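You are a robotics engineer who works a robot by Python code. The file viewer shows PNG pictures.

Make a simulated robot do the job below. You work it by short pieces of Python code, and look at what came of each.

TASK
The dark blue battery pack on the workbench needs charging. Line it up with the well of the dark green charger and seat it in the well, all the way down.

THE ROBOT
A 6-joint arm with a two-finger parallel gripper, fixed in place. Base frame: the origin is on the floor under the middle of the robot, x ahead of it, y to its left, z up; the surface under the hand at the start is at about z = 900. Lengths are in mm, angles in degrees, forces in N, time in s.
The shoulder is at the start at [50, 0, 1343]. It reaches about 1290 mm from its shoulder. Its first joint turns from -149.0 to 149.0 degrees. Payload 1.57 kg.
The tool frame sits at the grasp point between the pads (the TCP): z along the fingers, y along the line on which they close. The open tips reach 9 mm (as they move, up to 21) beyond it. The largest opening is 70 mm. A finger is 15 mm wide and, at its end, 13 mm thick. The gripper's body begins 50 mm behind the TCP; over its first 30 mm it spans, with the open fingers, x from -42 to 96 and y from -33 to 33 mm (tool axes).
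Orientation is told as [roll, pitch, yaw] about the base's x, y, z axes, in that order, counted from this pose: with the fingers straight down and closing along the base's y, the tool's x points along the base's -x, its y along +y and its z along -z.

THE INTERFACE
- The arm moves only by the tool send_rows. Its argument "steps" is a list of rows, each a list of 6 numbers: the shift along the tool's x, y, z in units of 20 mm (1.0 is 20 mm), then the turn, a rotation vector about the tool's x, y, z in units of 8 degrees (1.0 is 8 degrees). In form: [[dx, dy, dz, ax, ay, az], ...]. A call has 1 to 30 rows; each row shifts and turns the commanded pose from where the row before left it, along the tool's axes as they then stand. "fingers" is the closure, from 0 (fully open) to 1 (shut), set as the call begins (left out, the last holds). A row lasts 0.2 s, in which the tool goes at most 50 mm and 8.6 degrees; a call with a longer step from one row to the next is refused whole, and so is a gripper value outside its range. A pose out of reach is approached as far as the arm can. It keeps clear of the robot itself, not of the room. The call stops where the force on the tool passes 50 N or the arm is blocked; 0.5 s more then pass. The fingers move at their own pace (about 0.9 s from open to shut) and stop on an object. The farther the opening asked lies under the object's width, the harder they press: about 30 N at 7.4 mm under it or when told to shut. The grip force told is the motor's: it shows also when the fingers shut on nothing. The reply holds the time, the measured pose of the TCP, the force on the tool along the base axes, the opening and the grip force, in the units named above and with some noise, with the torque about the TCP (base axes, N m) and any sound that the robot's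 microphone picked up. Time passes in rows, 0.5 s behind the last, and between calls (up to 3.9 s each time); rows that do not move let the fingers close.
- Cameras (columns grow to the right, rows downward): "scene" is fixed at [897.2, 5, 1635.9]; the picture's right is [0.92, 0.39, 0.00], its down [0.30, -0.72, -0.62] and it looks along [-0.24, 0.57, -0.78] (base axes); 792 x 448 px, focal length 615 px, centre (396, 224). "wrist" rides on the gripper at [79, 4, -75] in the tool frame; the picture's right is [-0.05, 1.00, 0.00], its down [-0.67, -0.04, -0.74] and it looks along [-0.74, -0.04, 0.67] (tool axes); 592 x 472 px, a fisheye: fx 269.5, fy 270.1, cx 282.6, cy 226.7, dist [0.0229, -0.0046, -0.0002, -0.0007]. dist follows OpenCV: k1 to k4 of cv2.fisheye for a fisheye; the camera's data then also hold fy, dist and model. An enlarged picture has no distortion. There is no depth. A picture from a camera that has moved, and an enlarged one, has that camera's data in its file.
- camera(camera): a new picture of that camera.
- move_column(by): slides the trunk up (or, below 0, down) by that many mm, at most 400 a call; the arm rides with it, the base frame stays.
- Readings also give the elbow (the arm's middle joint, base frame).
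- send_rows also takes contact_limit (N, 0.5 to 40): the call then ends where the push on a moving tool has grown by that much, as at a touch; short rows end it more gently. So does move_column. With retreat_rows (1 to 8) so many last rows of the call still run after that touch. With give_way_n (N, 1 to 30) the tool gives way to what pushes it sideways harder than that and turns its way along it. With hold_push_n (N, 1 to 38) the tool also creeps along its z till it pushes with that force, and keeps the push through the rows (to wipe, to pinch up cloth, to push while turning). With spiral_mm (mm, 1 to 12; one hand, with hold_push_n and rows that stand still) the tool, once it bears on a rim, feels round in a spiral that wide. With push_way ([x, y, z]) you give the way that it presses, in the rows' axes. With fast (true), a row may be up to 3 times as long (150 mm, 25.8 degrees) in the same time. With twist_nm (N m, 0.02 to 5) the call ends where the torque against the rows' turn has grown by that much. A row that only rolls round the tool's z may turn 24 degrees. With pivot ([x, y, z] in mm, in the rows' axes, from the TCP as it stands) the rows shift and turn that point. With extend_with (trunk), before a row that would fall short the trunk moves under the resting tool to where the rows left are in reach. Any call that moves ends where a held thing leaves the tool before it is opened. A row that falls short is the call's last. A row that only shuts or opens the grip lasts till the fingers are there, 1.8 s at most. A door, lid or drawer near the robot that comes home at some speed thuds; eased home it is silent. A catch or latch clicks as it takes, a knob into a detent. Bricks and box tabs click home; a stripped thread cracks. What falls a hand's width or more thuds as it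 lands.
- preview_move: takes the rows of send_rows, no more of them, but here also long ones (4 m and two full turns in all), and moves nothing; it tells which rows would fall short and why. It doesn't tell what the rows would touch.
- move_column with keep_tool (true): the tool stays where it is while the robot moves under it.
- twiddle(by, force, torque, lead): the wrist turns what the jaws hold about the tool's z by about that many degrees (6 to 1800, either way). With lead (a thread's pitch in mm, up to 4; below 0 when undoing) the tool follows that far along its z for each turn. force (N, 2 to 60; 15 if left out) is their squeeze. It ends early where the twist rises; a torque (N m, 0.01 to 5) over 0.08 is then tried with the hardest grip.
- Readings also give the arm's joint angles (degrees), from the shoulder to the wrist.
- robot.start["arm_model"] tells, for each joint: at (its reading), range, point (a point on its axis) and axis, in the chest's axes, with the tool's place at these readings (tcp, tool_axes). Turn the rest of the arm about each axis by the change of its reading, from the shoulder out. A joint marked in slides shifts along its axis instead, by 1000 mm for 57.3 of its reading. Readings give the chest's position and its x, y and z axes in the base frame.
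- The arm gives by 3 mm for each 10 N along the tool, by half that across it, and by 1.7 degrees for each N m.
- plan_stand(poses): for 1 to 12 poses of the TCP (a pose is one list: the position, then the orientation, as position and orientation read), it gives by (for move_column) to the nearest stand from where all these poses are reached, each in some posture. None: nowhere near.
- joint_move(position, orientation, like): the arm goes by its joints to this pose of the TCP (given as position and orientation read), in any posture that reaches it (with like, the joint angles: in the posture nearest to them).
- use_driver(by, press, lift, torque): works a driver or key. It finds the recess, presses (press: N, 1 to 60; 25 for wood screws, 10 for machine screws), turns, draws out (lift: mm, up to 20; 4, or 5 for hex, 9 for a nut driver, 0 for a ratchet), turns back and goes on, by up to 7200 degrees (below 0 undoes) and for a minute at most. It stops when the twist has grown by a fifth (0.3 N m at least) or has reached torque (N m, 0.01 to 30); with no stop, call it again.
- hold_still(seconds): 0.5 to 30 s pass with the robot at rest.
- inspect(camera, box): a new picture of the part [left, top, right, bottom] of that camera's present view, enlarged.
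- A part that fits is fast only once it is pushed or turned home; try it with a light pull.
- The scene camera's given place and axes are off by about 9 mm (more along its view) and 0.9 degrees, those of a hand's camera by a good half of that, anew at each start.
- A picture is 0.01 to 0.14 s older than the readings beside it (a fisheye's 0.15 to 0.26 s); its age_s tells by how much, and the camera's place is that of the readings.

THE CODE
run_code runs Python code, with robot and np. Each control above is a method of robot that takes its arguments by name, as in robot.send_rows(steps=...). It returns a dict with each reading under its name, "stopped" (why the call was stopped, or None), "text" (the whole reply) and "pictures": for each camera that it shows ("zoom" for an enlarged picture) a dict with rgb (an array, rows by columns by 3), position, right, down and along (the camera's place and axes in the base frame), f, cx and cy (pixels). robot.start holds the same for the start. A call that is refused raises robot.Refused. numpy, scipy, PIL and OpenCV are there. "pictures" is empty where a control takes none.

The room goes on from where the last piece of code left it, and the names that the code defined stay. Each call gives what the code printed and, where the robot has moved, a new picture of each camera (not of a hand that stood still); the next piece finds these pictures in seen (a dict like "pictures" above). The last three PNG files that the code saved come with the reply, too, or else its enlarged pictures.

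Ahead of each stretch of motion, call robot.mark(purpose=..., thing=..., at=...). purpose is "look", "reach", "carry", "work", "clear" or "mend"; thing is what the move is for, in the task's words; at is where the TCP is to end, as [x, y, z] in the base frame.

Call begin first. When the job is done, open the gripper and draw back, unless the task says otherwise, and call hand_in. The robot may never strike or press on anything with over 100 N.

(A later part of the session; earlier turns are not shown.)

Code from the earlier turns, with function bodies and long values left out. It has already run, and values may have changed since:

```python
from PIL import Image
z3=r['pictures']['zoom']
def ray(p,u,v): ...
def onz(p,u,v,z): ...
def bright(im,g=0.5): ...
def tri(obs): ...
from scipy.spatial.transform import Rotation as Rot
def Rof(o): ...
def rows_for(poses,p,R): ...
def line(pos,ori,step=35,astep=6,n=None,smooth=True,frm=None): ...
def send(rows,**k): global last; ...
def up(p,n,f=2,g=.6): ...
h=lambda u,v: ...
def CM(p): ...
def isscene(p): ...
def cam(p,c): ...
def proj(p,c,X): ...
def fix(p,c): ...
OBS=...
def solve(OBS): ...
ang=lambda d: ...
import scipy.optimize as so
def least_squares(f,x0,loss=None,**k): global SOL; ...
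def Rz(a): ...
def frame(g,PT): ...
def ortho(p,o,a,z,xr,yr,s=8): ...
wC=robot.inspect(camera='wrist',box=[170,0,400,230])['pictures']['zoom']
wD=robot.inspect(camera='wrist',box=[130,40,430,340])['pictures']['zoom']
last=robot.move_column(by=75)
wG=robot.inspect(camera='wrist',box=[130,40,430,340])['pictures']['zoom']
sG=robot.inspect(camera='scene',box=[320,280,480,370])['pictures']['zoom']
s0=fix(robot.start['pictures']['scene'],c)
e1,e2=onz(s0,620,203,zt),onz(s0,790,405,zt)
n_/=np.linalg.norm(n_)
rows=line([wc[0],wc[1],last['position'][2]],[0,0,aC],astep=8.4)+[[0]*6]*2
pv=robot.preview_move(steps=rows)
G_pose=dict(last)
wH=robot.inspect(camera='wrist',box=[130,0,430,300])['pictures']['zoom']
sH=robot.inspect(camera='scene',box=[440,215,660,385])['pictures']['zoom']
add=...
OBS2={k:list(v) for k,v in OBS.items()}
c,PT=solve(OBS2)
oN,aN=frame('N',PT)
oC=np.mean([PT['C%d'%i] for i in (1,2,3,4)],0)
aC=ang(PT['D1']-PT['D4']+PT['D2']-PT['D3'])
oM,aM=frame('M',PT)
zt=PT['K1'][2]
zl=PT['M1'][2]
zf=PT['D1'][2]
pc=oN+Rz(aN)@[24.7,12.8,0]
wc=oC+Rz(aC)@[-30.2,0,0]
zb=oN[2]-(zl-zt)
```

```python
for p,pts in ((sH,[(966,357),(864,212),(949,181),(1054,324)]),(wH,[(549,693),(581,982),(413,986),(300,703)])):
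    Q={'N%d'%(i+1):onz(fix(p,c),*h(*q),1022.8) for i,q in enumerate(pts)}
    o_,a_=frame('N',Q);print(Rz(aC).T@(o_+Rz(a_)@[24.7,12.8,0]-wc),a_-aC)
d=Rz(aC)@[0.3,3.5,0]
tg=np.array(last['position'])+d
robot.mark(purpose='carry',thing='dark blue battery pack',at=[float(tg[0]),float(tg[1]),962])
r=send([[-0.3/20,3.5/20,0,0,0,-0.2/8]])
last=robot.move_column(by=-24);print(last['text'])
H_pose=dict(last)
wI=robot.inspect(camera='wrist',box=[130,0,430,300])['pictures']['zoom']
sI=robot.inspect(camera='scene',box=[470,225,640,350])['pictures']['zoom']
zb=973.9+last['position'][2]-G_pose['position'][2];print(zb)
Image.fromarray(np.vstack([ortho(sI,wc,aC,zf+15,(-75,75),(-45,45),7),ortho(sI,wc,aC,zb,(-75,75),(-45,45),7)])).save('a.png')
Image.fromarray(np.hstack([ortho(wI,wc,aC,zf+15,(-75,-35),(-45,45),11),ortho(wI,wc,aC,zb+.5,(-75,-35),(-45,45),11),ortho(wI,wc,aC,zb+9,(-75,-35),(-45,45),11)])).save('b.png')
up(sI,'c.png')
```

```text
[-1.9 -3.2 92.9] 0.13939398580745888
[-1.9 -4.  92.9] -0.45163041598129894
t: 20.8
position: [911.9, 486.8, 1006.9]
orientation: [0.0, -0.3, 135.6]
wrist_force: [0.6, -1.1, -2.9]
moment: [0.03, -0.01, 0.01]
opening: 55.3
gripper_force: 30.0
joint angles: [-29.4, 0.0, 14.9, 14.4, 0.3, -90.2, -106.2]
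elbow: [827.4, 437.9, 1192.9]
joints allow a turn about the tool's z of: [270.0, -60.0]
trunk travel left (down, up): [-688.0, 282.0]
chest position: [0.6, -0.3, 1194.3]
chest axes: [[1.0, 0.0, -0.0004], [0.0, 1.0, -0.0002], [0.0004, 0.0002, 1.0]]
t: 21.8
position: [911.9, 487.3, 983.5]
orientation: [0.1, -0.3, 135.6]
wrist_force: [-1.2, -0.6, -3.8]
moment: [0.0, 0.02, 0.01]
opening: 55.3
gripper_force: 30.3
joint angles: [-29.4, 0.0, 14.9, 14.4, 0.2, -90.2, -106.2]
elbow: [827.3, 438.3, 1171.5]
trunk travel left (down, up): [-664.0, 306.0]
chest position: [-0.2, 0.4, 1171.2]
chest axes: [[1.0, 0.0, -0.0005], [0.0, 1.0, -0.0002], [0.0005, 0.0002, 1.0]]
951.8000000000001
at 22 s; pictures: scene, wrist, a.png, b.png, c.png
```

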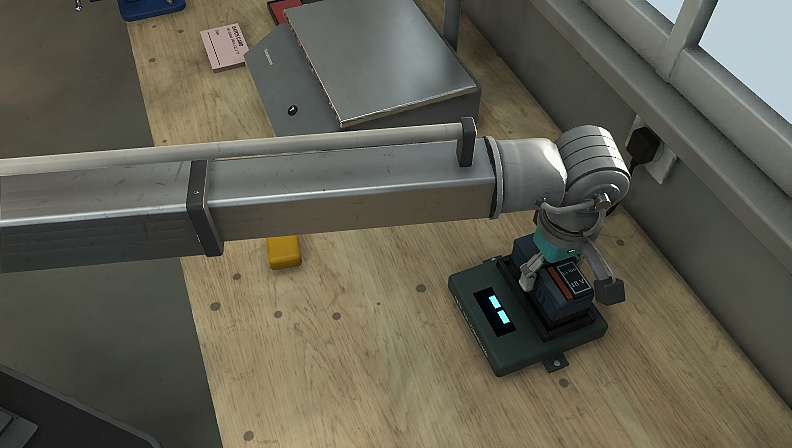

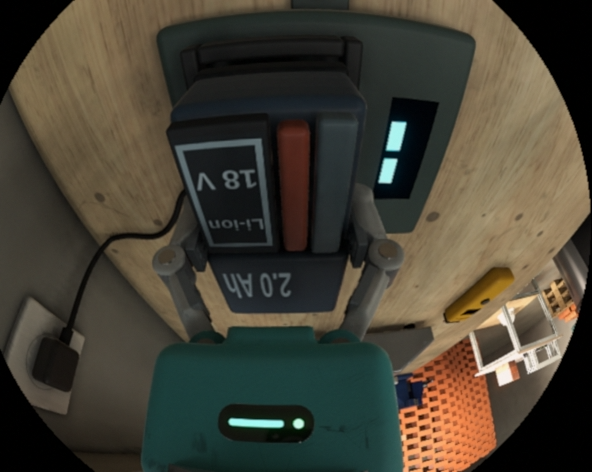

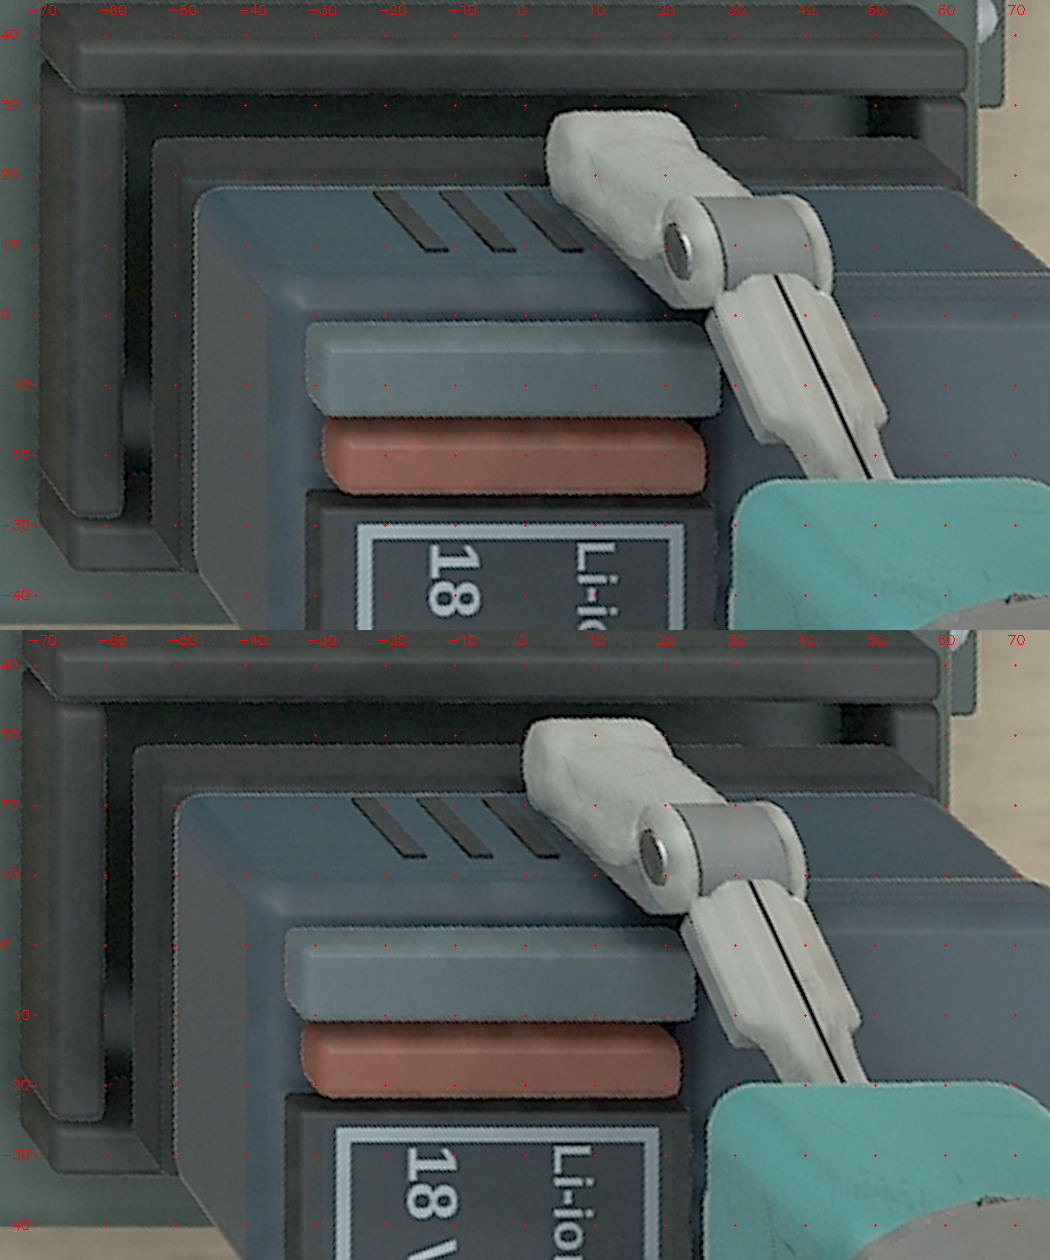

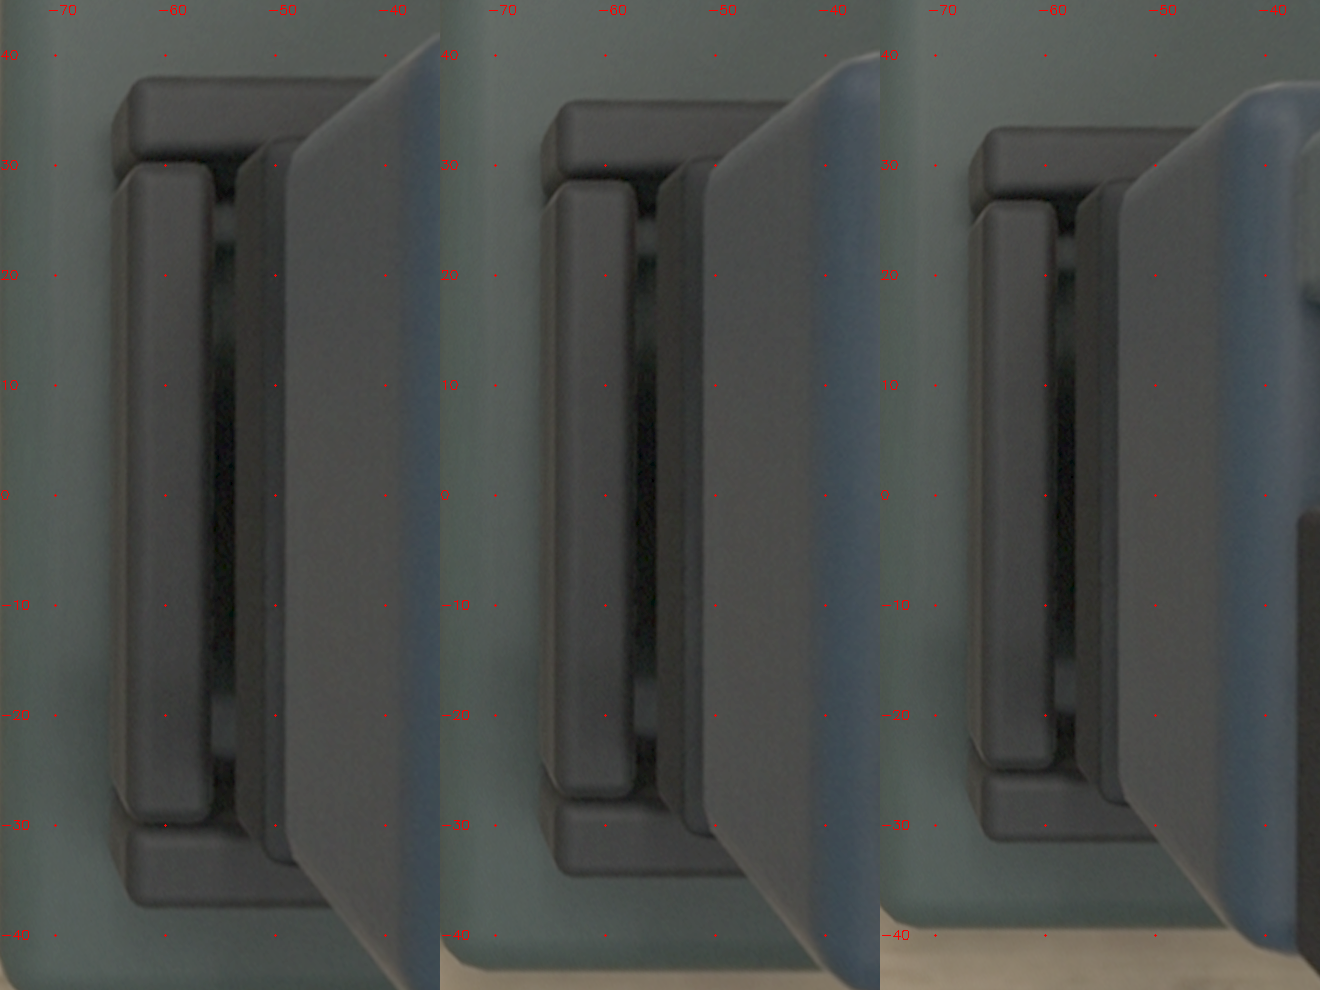

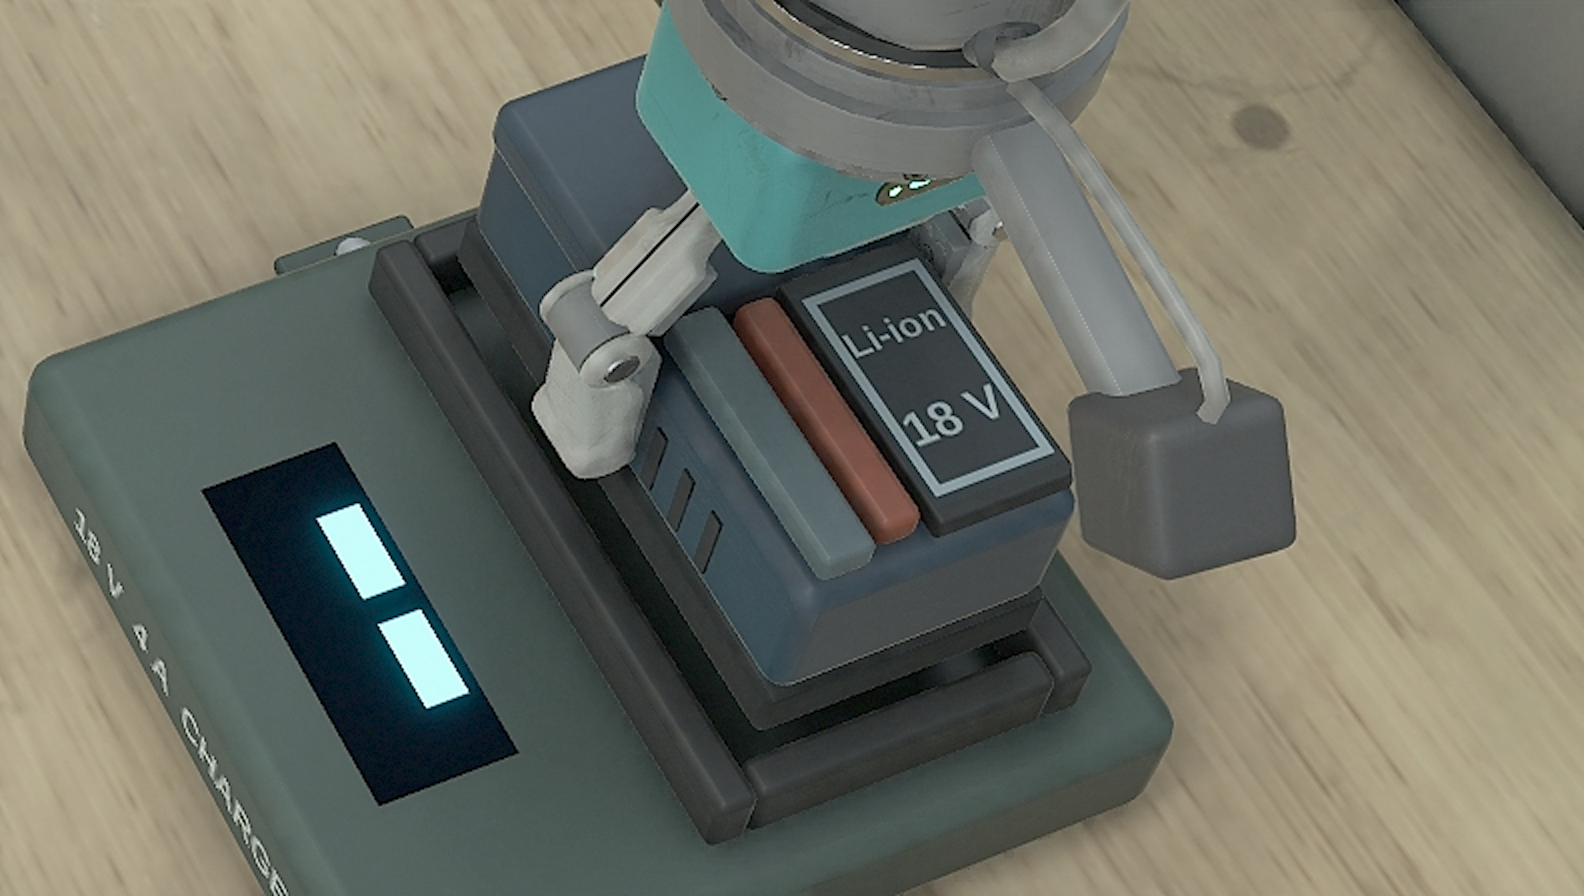

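```python
last=robot.move_column(by=-25,contact_limit=7);print(last['text'])
sJ=robot.inspect(camera='scene',box=[470,225,640,350])['pictures']['zoom'];up(sJ,'c.png')
print('bottom',973.9+last['position'][2]-G_pose['position'][2],'floor',zf)
```

```text
t: 23.6
position: [911.7, 487.4, 968.7]
orientation: [0.1, 0.0, 135.6]
wrist_force: [-0.1, -0.6, -2.7]
moment: [0.01, -0.01, -0.01]
opening: 55.3
gripper_force: 29.1
joint angles: [-29.5, 0.0, 14.9, 14.4, -0.1, -90.0, -106.1]
elbow: [822.5, 441.3, 1157.4]
trunk travel left (down, up): [-649.0, 321.0]
chest position: [0.7, 1.5, 1154.9]
chest axes: [[1.0, 0.0, -0.0003], [0.0, 1.0, -0.0002], [0.0003, 0.0002, 1.0]]
stopped: the force on the tool changed by as much as was asked; the commanded pose is now the measured one
bottom 936.9999999999999 floor 929.7733273076278
at 24 s; pictures: scene, wrist, c.png
```

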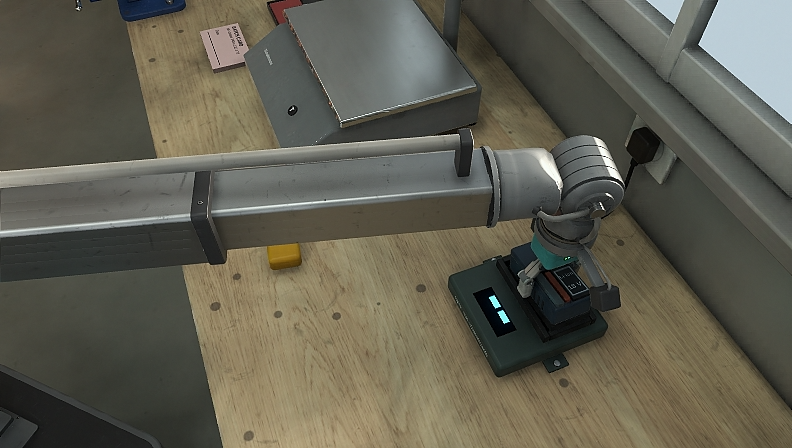

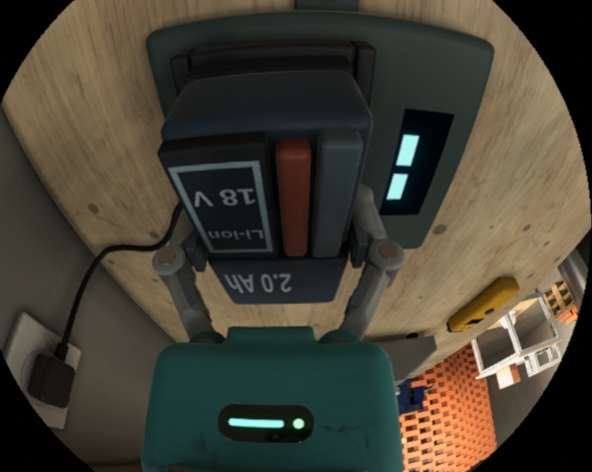

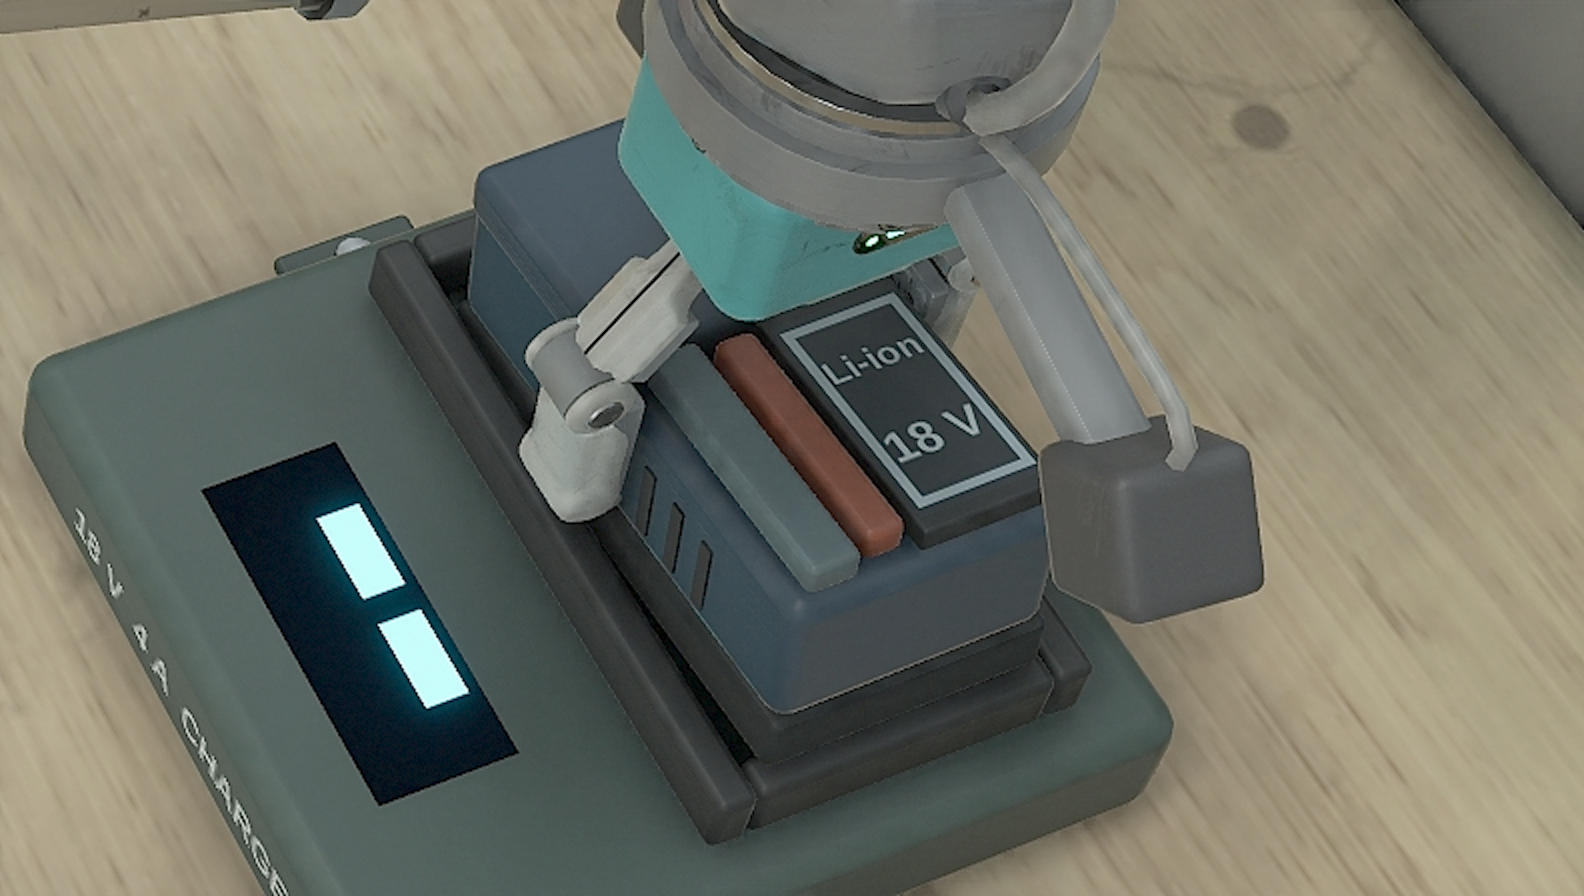

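```python
J_pose=dict(last)
wJ=robot.inspect(camera='wrist',box=[130,0,430,300])['pictures']['zoom'];up(wJ,'a.png')
wJ2=robot.inspect(camera='wrist',box=[160,0,390,130])['pictures']['zoom'];up(wJ2,'b.png',2,.45)
up(wI,'c.png')
```

```text
at 24 s; pictures: a.png, b.png, c.png
```

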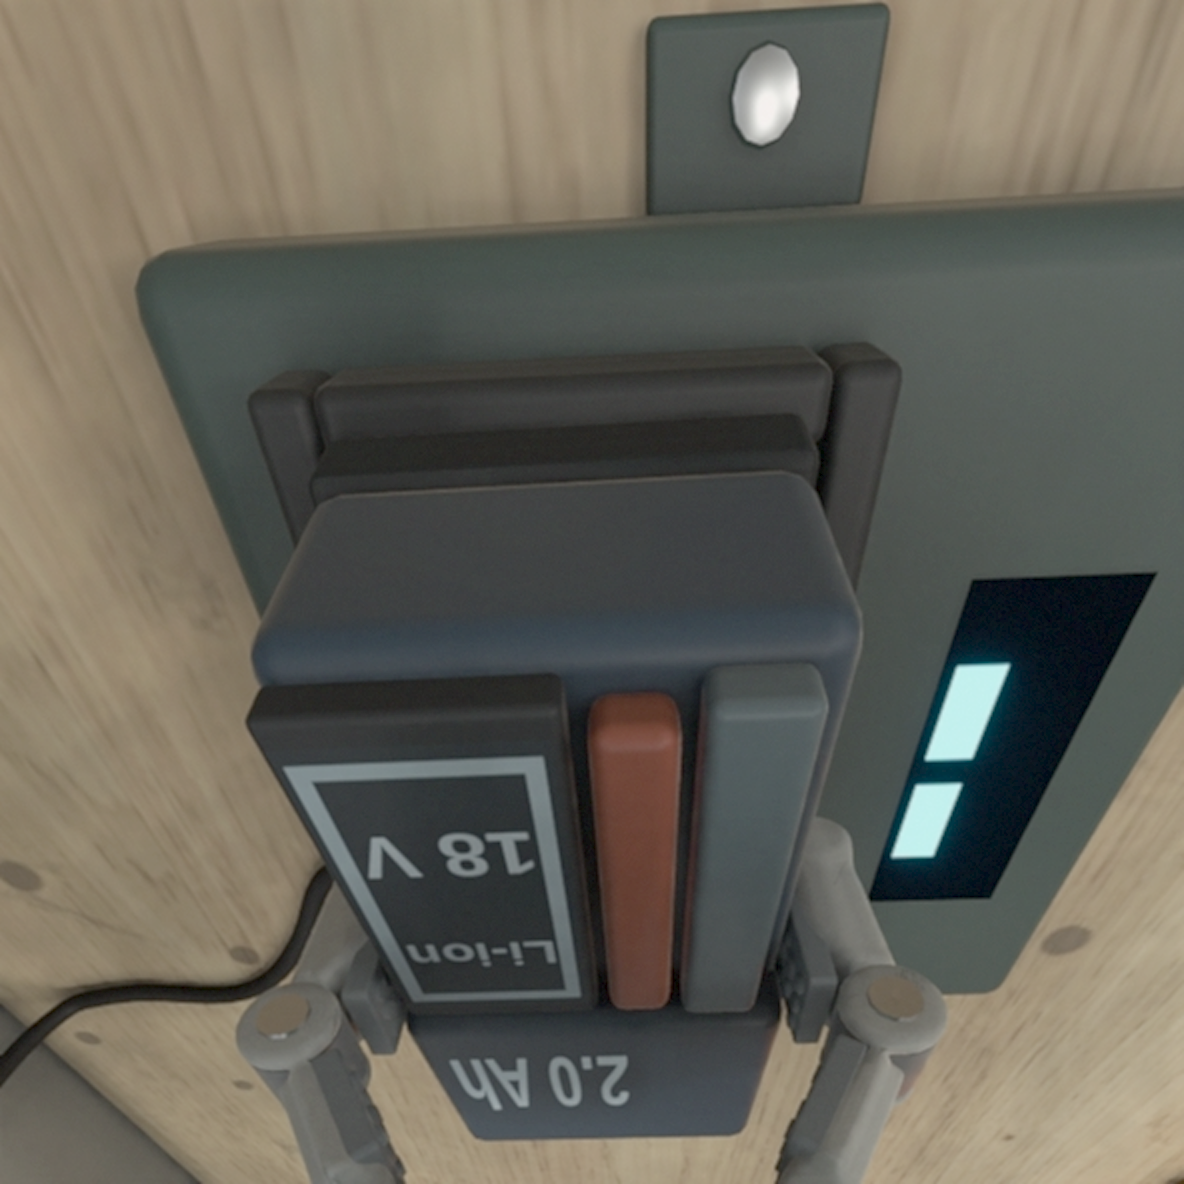

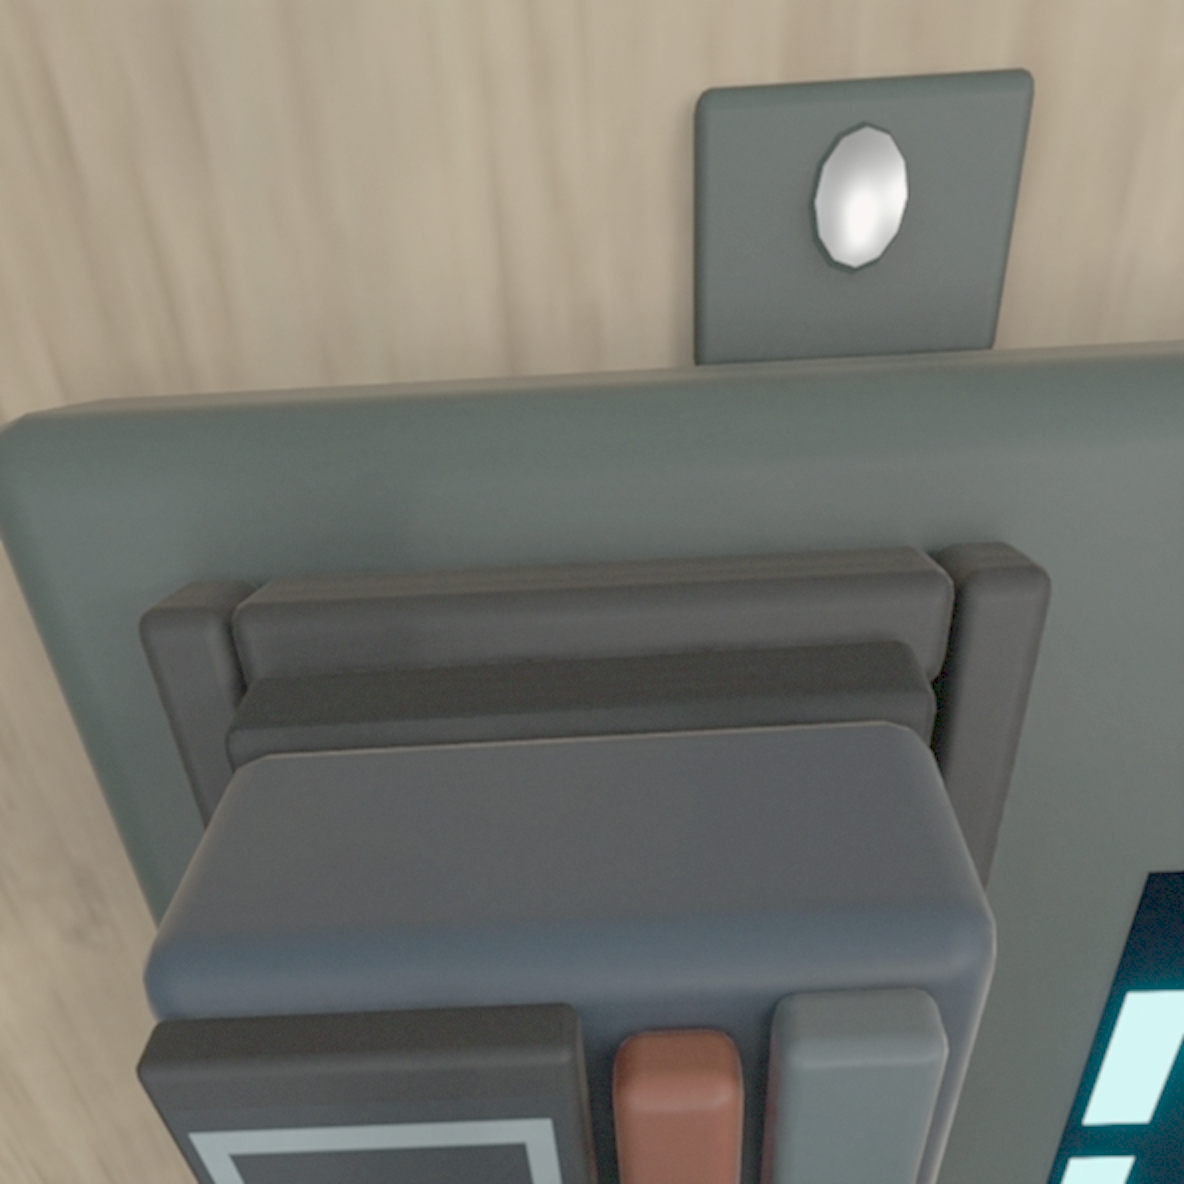

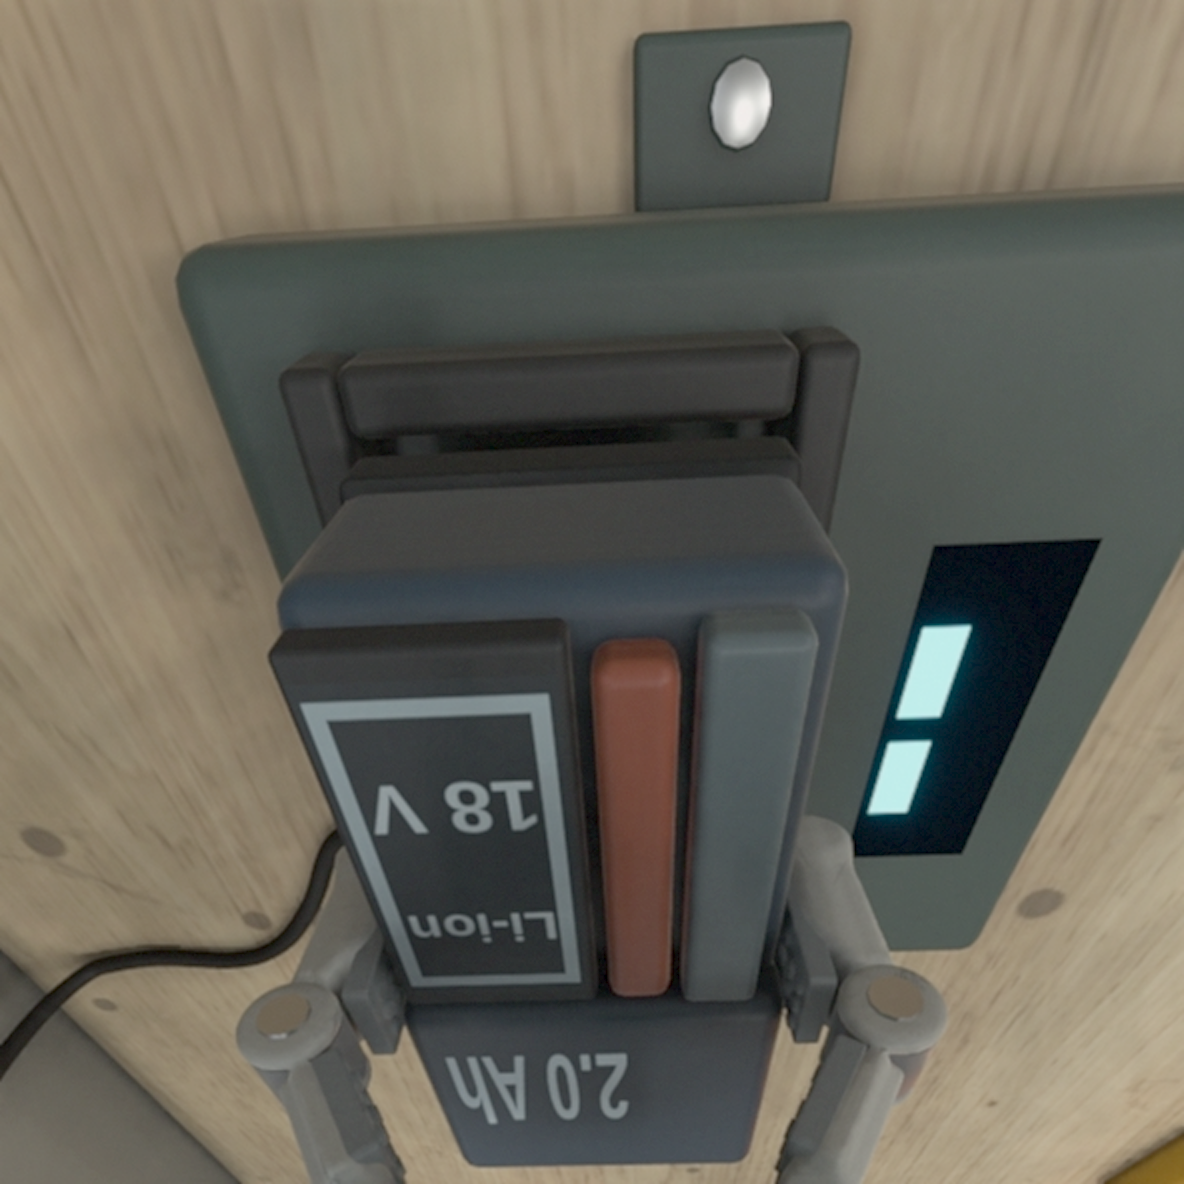

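```python
Hh=zl-zt
LM=np.array([Rz(aM).T@(PT['M%d'%i]-oM) for i in (1,2,3,4)]);print(LM,Hh)
LM=np.array([[-21.3,11.65,0],[21.3,11.65,0],[21.3,-11.65,0],[-21.3,-11.65,0]])+[-24.7,-12.8,Hh]   # pack frame: middle of the sole
W0=np.array([wc[0],wc[1],zf]);RW=Rz(aC)
def toW(x,P): return (Rot.from_euler('xyz',x[3:],degrees=True).apply(P)+x[:3])@RW.T+W0
def pnp(obs,x0=(0,0,10,0,0,0)):
    f=lambda x:np.concatenate([(proj(p,c,toW(x,P))-np.array([h(*q) for q in uv])).ravel() for p,P,uv in obs]+[[x[3]/.2]])
    s=so.least_squares(f,np.array(x0,float));return s.x,np.abs(s.fun).max()
xI,e=pnp([(wI,LM,[(549,693),(581,982),(413,986),(300,703)]),(sI,LM,[(938,497),(802,301),(916,260),(1055,453)])]);print('I',np.round(xI,2),e)
xJ,e=pnp([(wJ,LM,[(545,756),(580,997),(413,1002),(284,767)]),(sJ,LM,[(922,507),(780,334),(893,292),(1038,462)])]);print('J',np.round(xJ,2),e)
def toP(x,X): return Rot.from_euler('xyz',x[3:],degrees=True).inv().apply((X-W0)@RW-x[:3])
xIw,e=pnp([(wI,LM,[(549,693),(581,982),(413,986),(300,703)])]);print('Iw',xIw,e)
f=fix(wI,c)
EX=np.array([toP(xI,onz(f,*h(*q),zf+xI[2]+dz)) for q,dz in [((549,693),Hh),((581,982),Hh),((413,986),Hh),((300,703),Hh),((365,458),1),((783,437),1),((470,1165),Hh+1),((745,1160),Hh+1)]]);print(EX)
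xJ2,e=pnp([(wJ,EX,[(545,756),(580,997),(413,1002),(284,767),(336,440),(795,414),(477,1139),(740,1133)])]);print('Jw',xJ2,e)
for nm,x,po in (('I',xI,H_pose),('J',xJ,J_pose),('J2',xJ2,J_pose)):
    print(nm,'TCP in pack',toP(x,np.array(po['position'])),'near edge',(toW(x,[-55,0,0])-W0)@RW,'far edge',(toW(x,[55,0,0])-W0)@RW)
for p in (wI,wJ):print([proj(p,c,PT['D%d'%i])*2+.5 for i in (1,2,3,4)])
Image.fromarray(np.hstack([ortho(wJ,wc,aC,zf+14.5,(-75,-35),(-45,45),11),ortho(sJ,wc,aC,zf+14.5,(-75,-35),(-45,45),11)])).save('b.png')
```

```text
[[-21.3  11.7   0. ]
 [ 21.4  11.6  -0. ]
 [ 21.3 -11.6  -0. ]
 [-21.3 -11.7   0. ]] 48.625286523858904
I [-1.6  0.8 21.5  0.1  0.2  0.2] 2.858458286082765
J [-5.9  0.1  6.7  0.   8.1  0.3] 1.023162621040342
Iw [-0.9  0.4 21.6  0.  -0.2  0.1] 0.3808813150025685
[[-45.6  -1.4  48.5]
 [ -2.7  -1.5  48.6]
 [ -3.  -24.7  48.6]
 [-45.7 -24.6  48.5]
 [-53.6 -27.    0.8]
 [-53.4  27.3   0.8]
 [ 52.  -27.   49.9]
 [ 53.   26.4  49.8]]
Jw [-5.7  0.1  6.2 -0.1  8.1  0.4] 0.7362522200222656
I TCP in pack [ 1.   1.  32.3] near edge [-56.6   0.6  21.7] far edge [53.4  1.  21.2]
J TCP in pack [ 1.   1.6 32.7] near edge [-60.4  -0.2  14.5] far edge [48.5  0.4 -1.1]
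J2 TCP in pack [ 0.7  1.6 33.1] near edge [-60.2  -0.4  14. ] far edge [48.7  0.5 -1.6]
[array([959.6, 845.8]), array([844.4, 849.2]), array([929.2, 536.8]), array([1096.5,  529.6])]
[array([988.5, 893.2]), array([864.6, 896.3]), array([967.1, 571.9]), array([1152.7,  564.3])]
at 24 s; pictures: b.png
```

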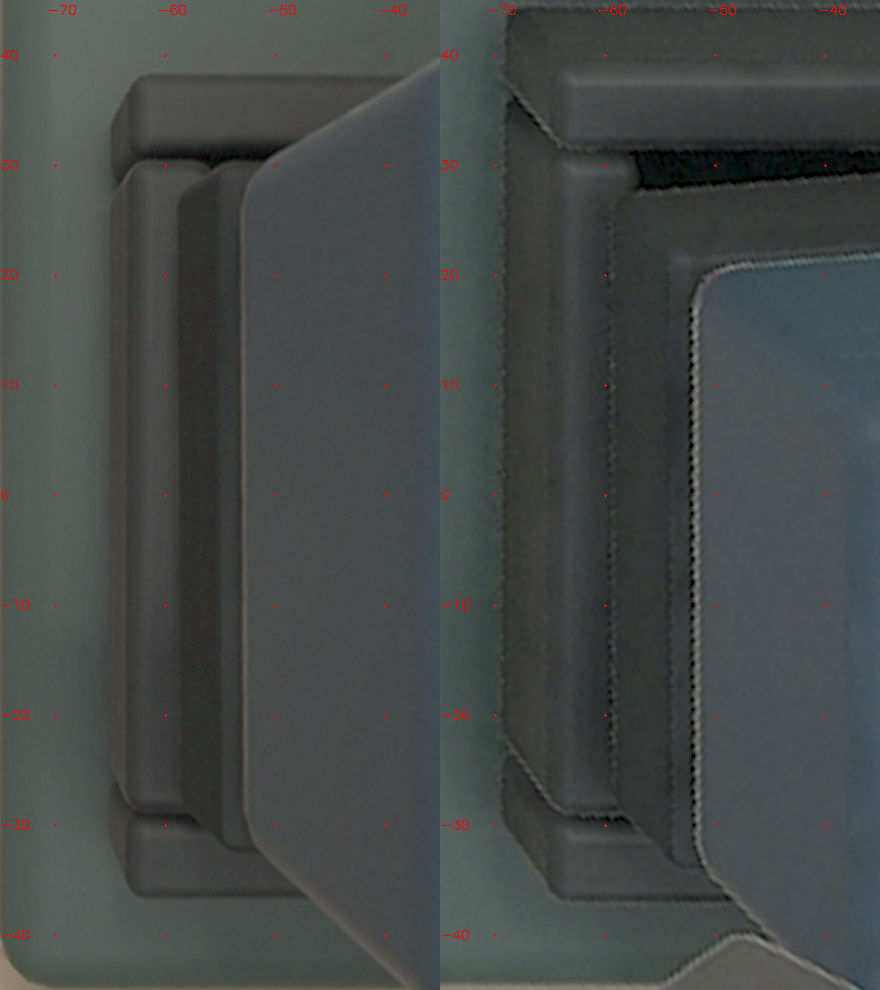

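```python
tg=np.array(last['position'])+RW@[5,0,0]
robot.mark(purpose='mend',thing='dark blue battery pack',at=[float(v) for v in tg])
r=send([[-2.5/20,0,0,0,0,0]]*2+[[0]*6]*2,contact_limit=5)
K_pose=dict(last)
wK=robot.inspect(camera='wrist',box=[130,0,430,300])['pictures']['zoom'];up(wK,'a.png',2,.5)
sK=robot.inspect(camera='scene',box=[470,225,640,350])['pictures']['zoom'];up(sK,'c.png',2,.5)
Image.fromarray(np.hstack([ortho(wK,wc,aC,zf+14.5,(-75,-35),(-45,45),11),ortho(sK,wc,aC,zf+14.5,(-75,-35),(-45,45),11)])).save('b.png')
print(RW.T@(np.array(last['position'])-J_pose['position']))
```

```text
t: 24.5
position: [910.1, 491.0, 968.6]
orientation: [0.1, 0.0, 135.6]
wrist_force: [-0.1, 0.6, -4.1]
mean force: [0.2, 0.0, -3.76]
moment: [0.05, -0.01, 0.02]
opening: 55.3
gripper_force: 29.9
joint angles: [-29.8, 0.0, 14.8, 14.3, -0.1, -90.0, -105.8]
elbow: [822.7, 441.2, 1155.6]
joints allow a turn about the tool's z of: [270.0, -60.0]
trunk travel left (down, up): [-649.0, 321.0]
chest position: [0.9, 1.5, 1155.1]
chest axes: [[1.0, 0.0, -0.0005], [0.0, 1.0, -0.0002], [0.0005, 0.0002, 1.0]]
[ 3.7 -1.4 -0.1]
at 25 s; pictures: scene, wrist, a.png, c.png, b.png
```

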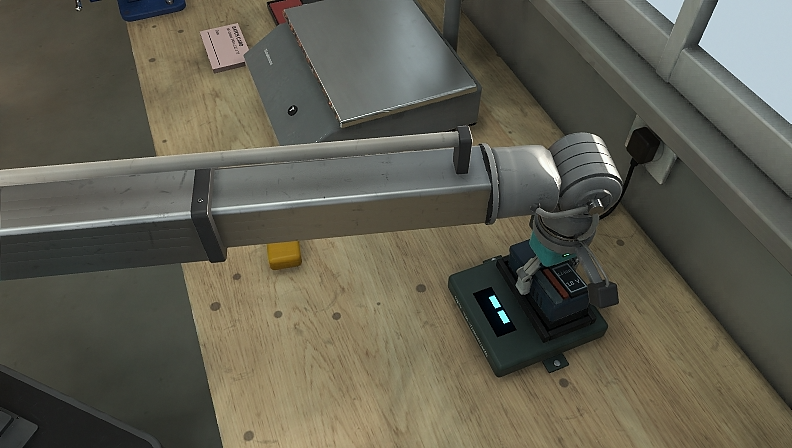

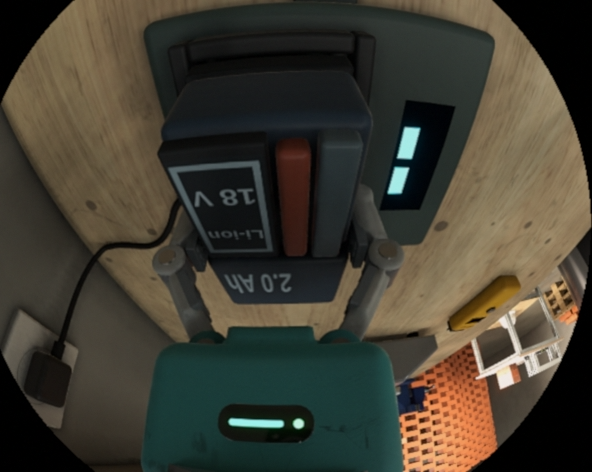

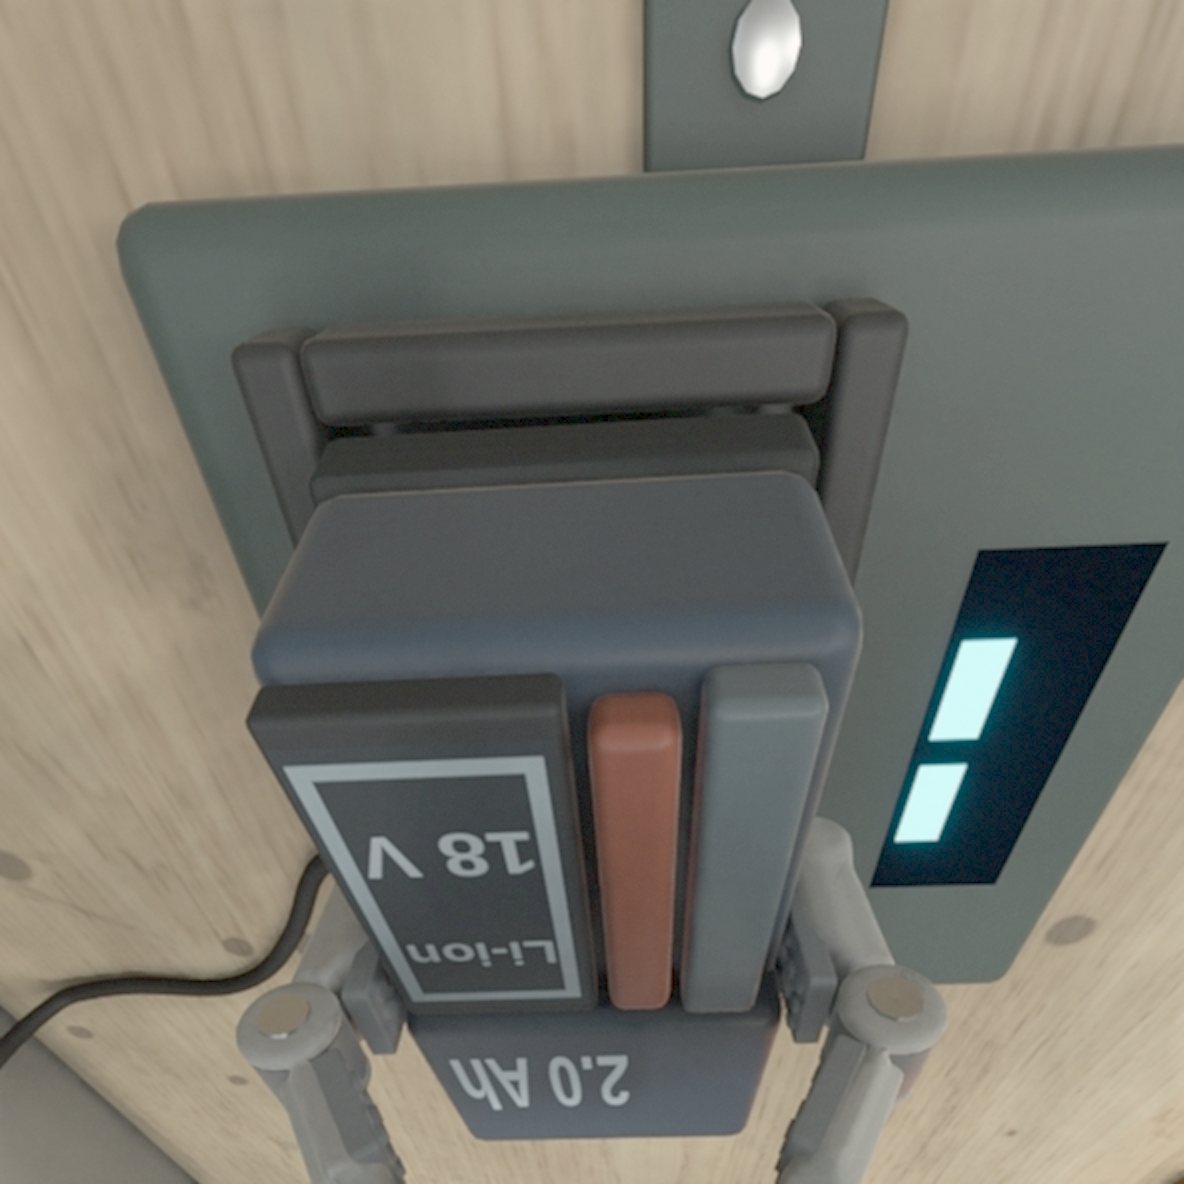

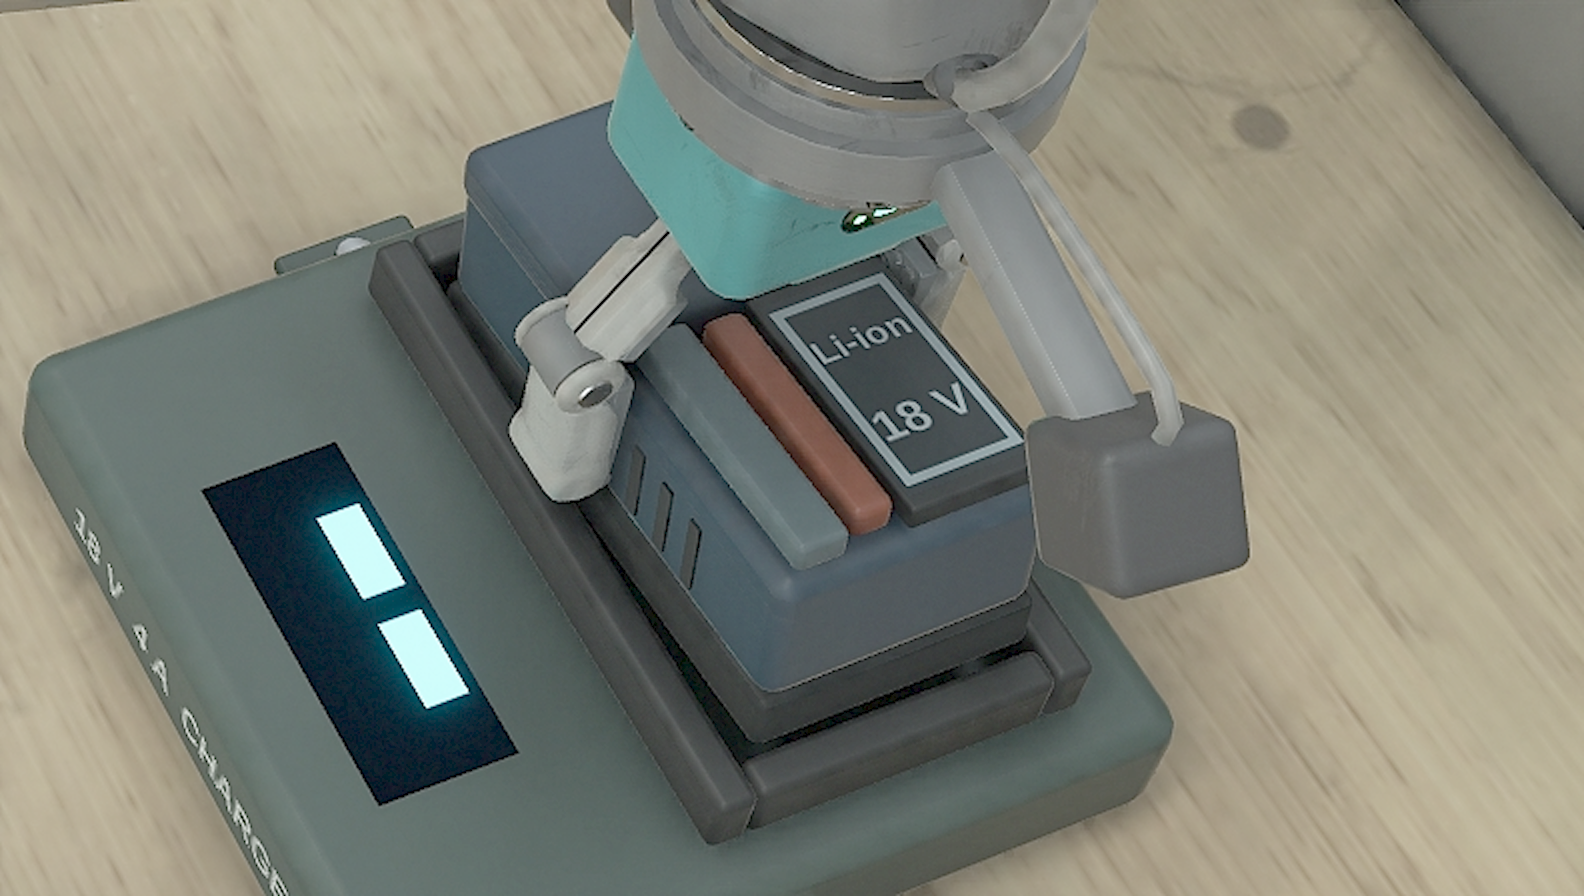

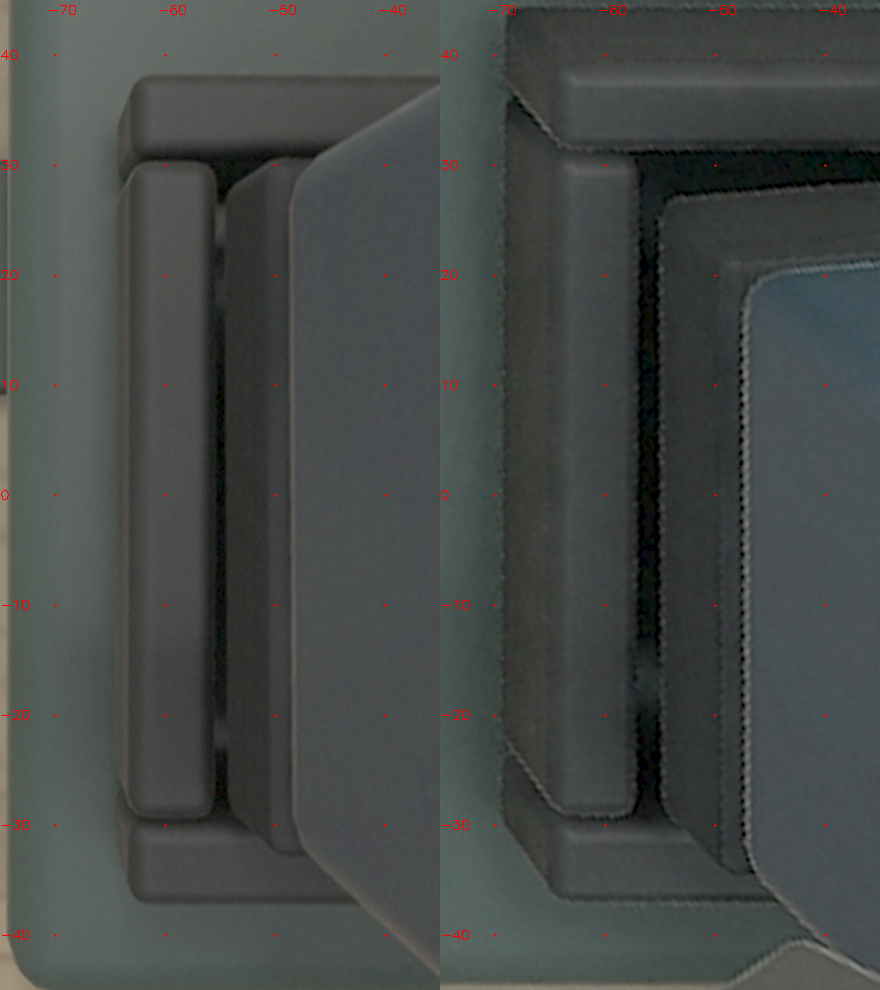

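```python
p0=np.array(last['position']);Rk=Rof(last['orientation'])
n=10;poses=[]
for i in range(1,n+1):
    t=i/n;t=0.5*t+0.5*(3*t*t-2*t**3);th=np.radians(8.1*t)
    Q=Rk@Rot.from_rotvec([0,-th,0]).as_matrix()
    piv=np.array([5.4,0,32.4])
    q=p0+Rk@piv-Q@piv+RW@np.array([0.7,0.6,0])*min(1,i/2)
    q[2]=p0[2]+186.1*(1-np.cos(th))
    poses.append((q,Q))
rows=rows_for(poses,p0,Rk)+[[0]*6]*2
pv=robot.preview_move(steps=rows);print(pv['text'],RW.T@(q-p0))
assert 'every row' in pv['text']
robot.mark(purpose='mend',thing='dark blue battery pack',at=[float(v) for v in q])
r=send(rows,contact_limit=10)
L_pose=dict(last)
wL=robot.inspect(camera='wrist',box=[130,0,430,300])['pictures']['zoom'];up(wL,'a.png',2,.5)
sL=robot.inspect(camera='scene',box=[470,225,640,350])['pictures']['zoom'];up(sL,'c.png',2,.5)
print(RW.T@(np.array(last['position'])-p0))
```

```text
every row is in reach [-3.9  0.6  1.9]
t: 27.2
position: [910.7, 487.9, 969.7]
orientation: [0.1, -8.0, 135.6]
wrist_force: [0.2, -0.3, -3.3]
mean force: [0.06, -0.13, -3.55]
moment: [0.01, 0.0, 0.01]
opening: 55.3
gripper_force: 29.5
joint angles: [-28.1, 0.0, 15.1, 14.6, 7.6, -92.4, -107.4]
elbow: [839.3, 424.1, 1154.5]
joints allow a turn about the tool's z of: [280.0, -60.0]
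trunk travel left (down, up): [-649.0, 321.0]
chest position: [0.9, 1.5, 1155.1]
chest axes: [[1.0, 0.0, -0.0005], [0.0, 1.0, -0.0002], [0.0005, 0.0002, 1.0]]
[-2.6  1.8  1.1]
at 27 s; pictures: scene, wrist, a.png, c.png
```

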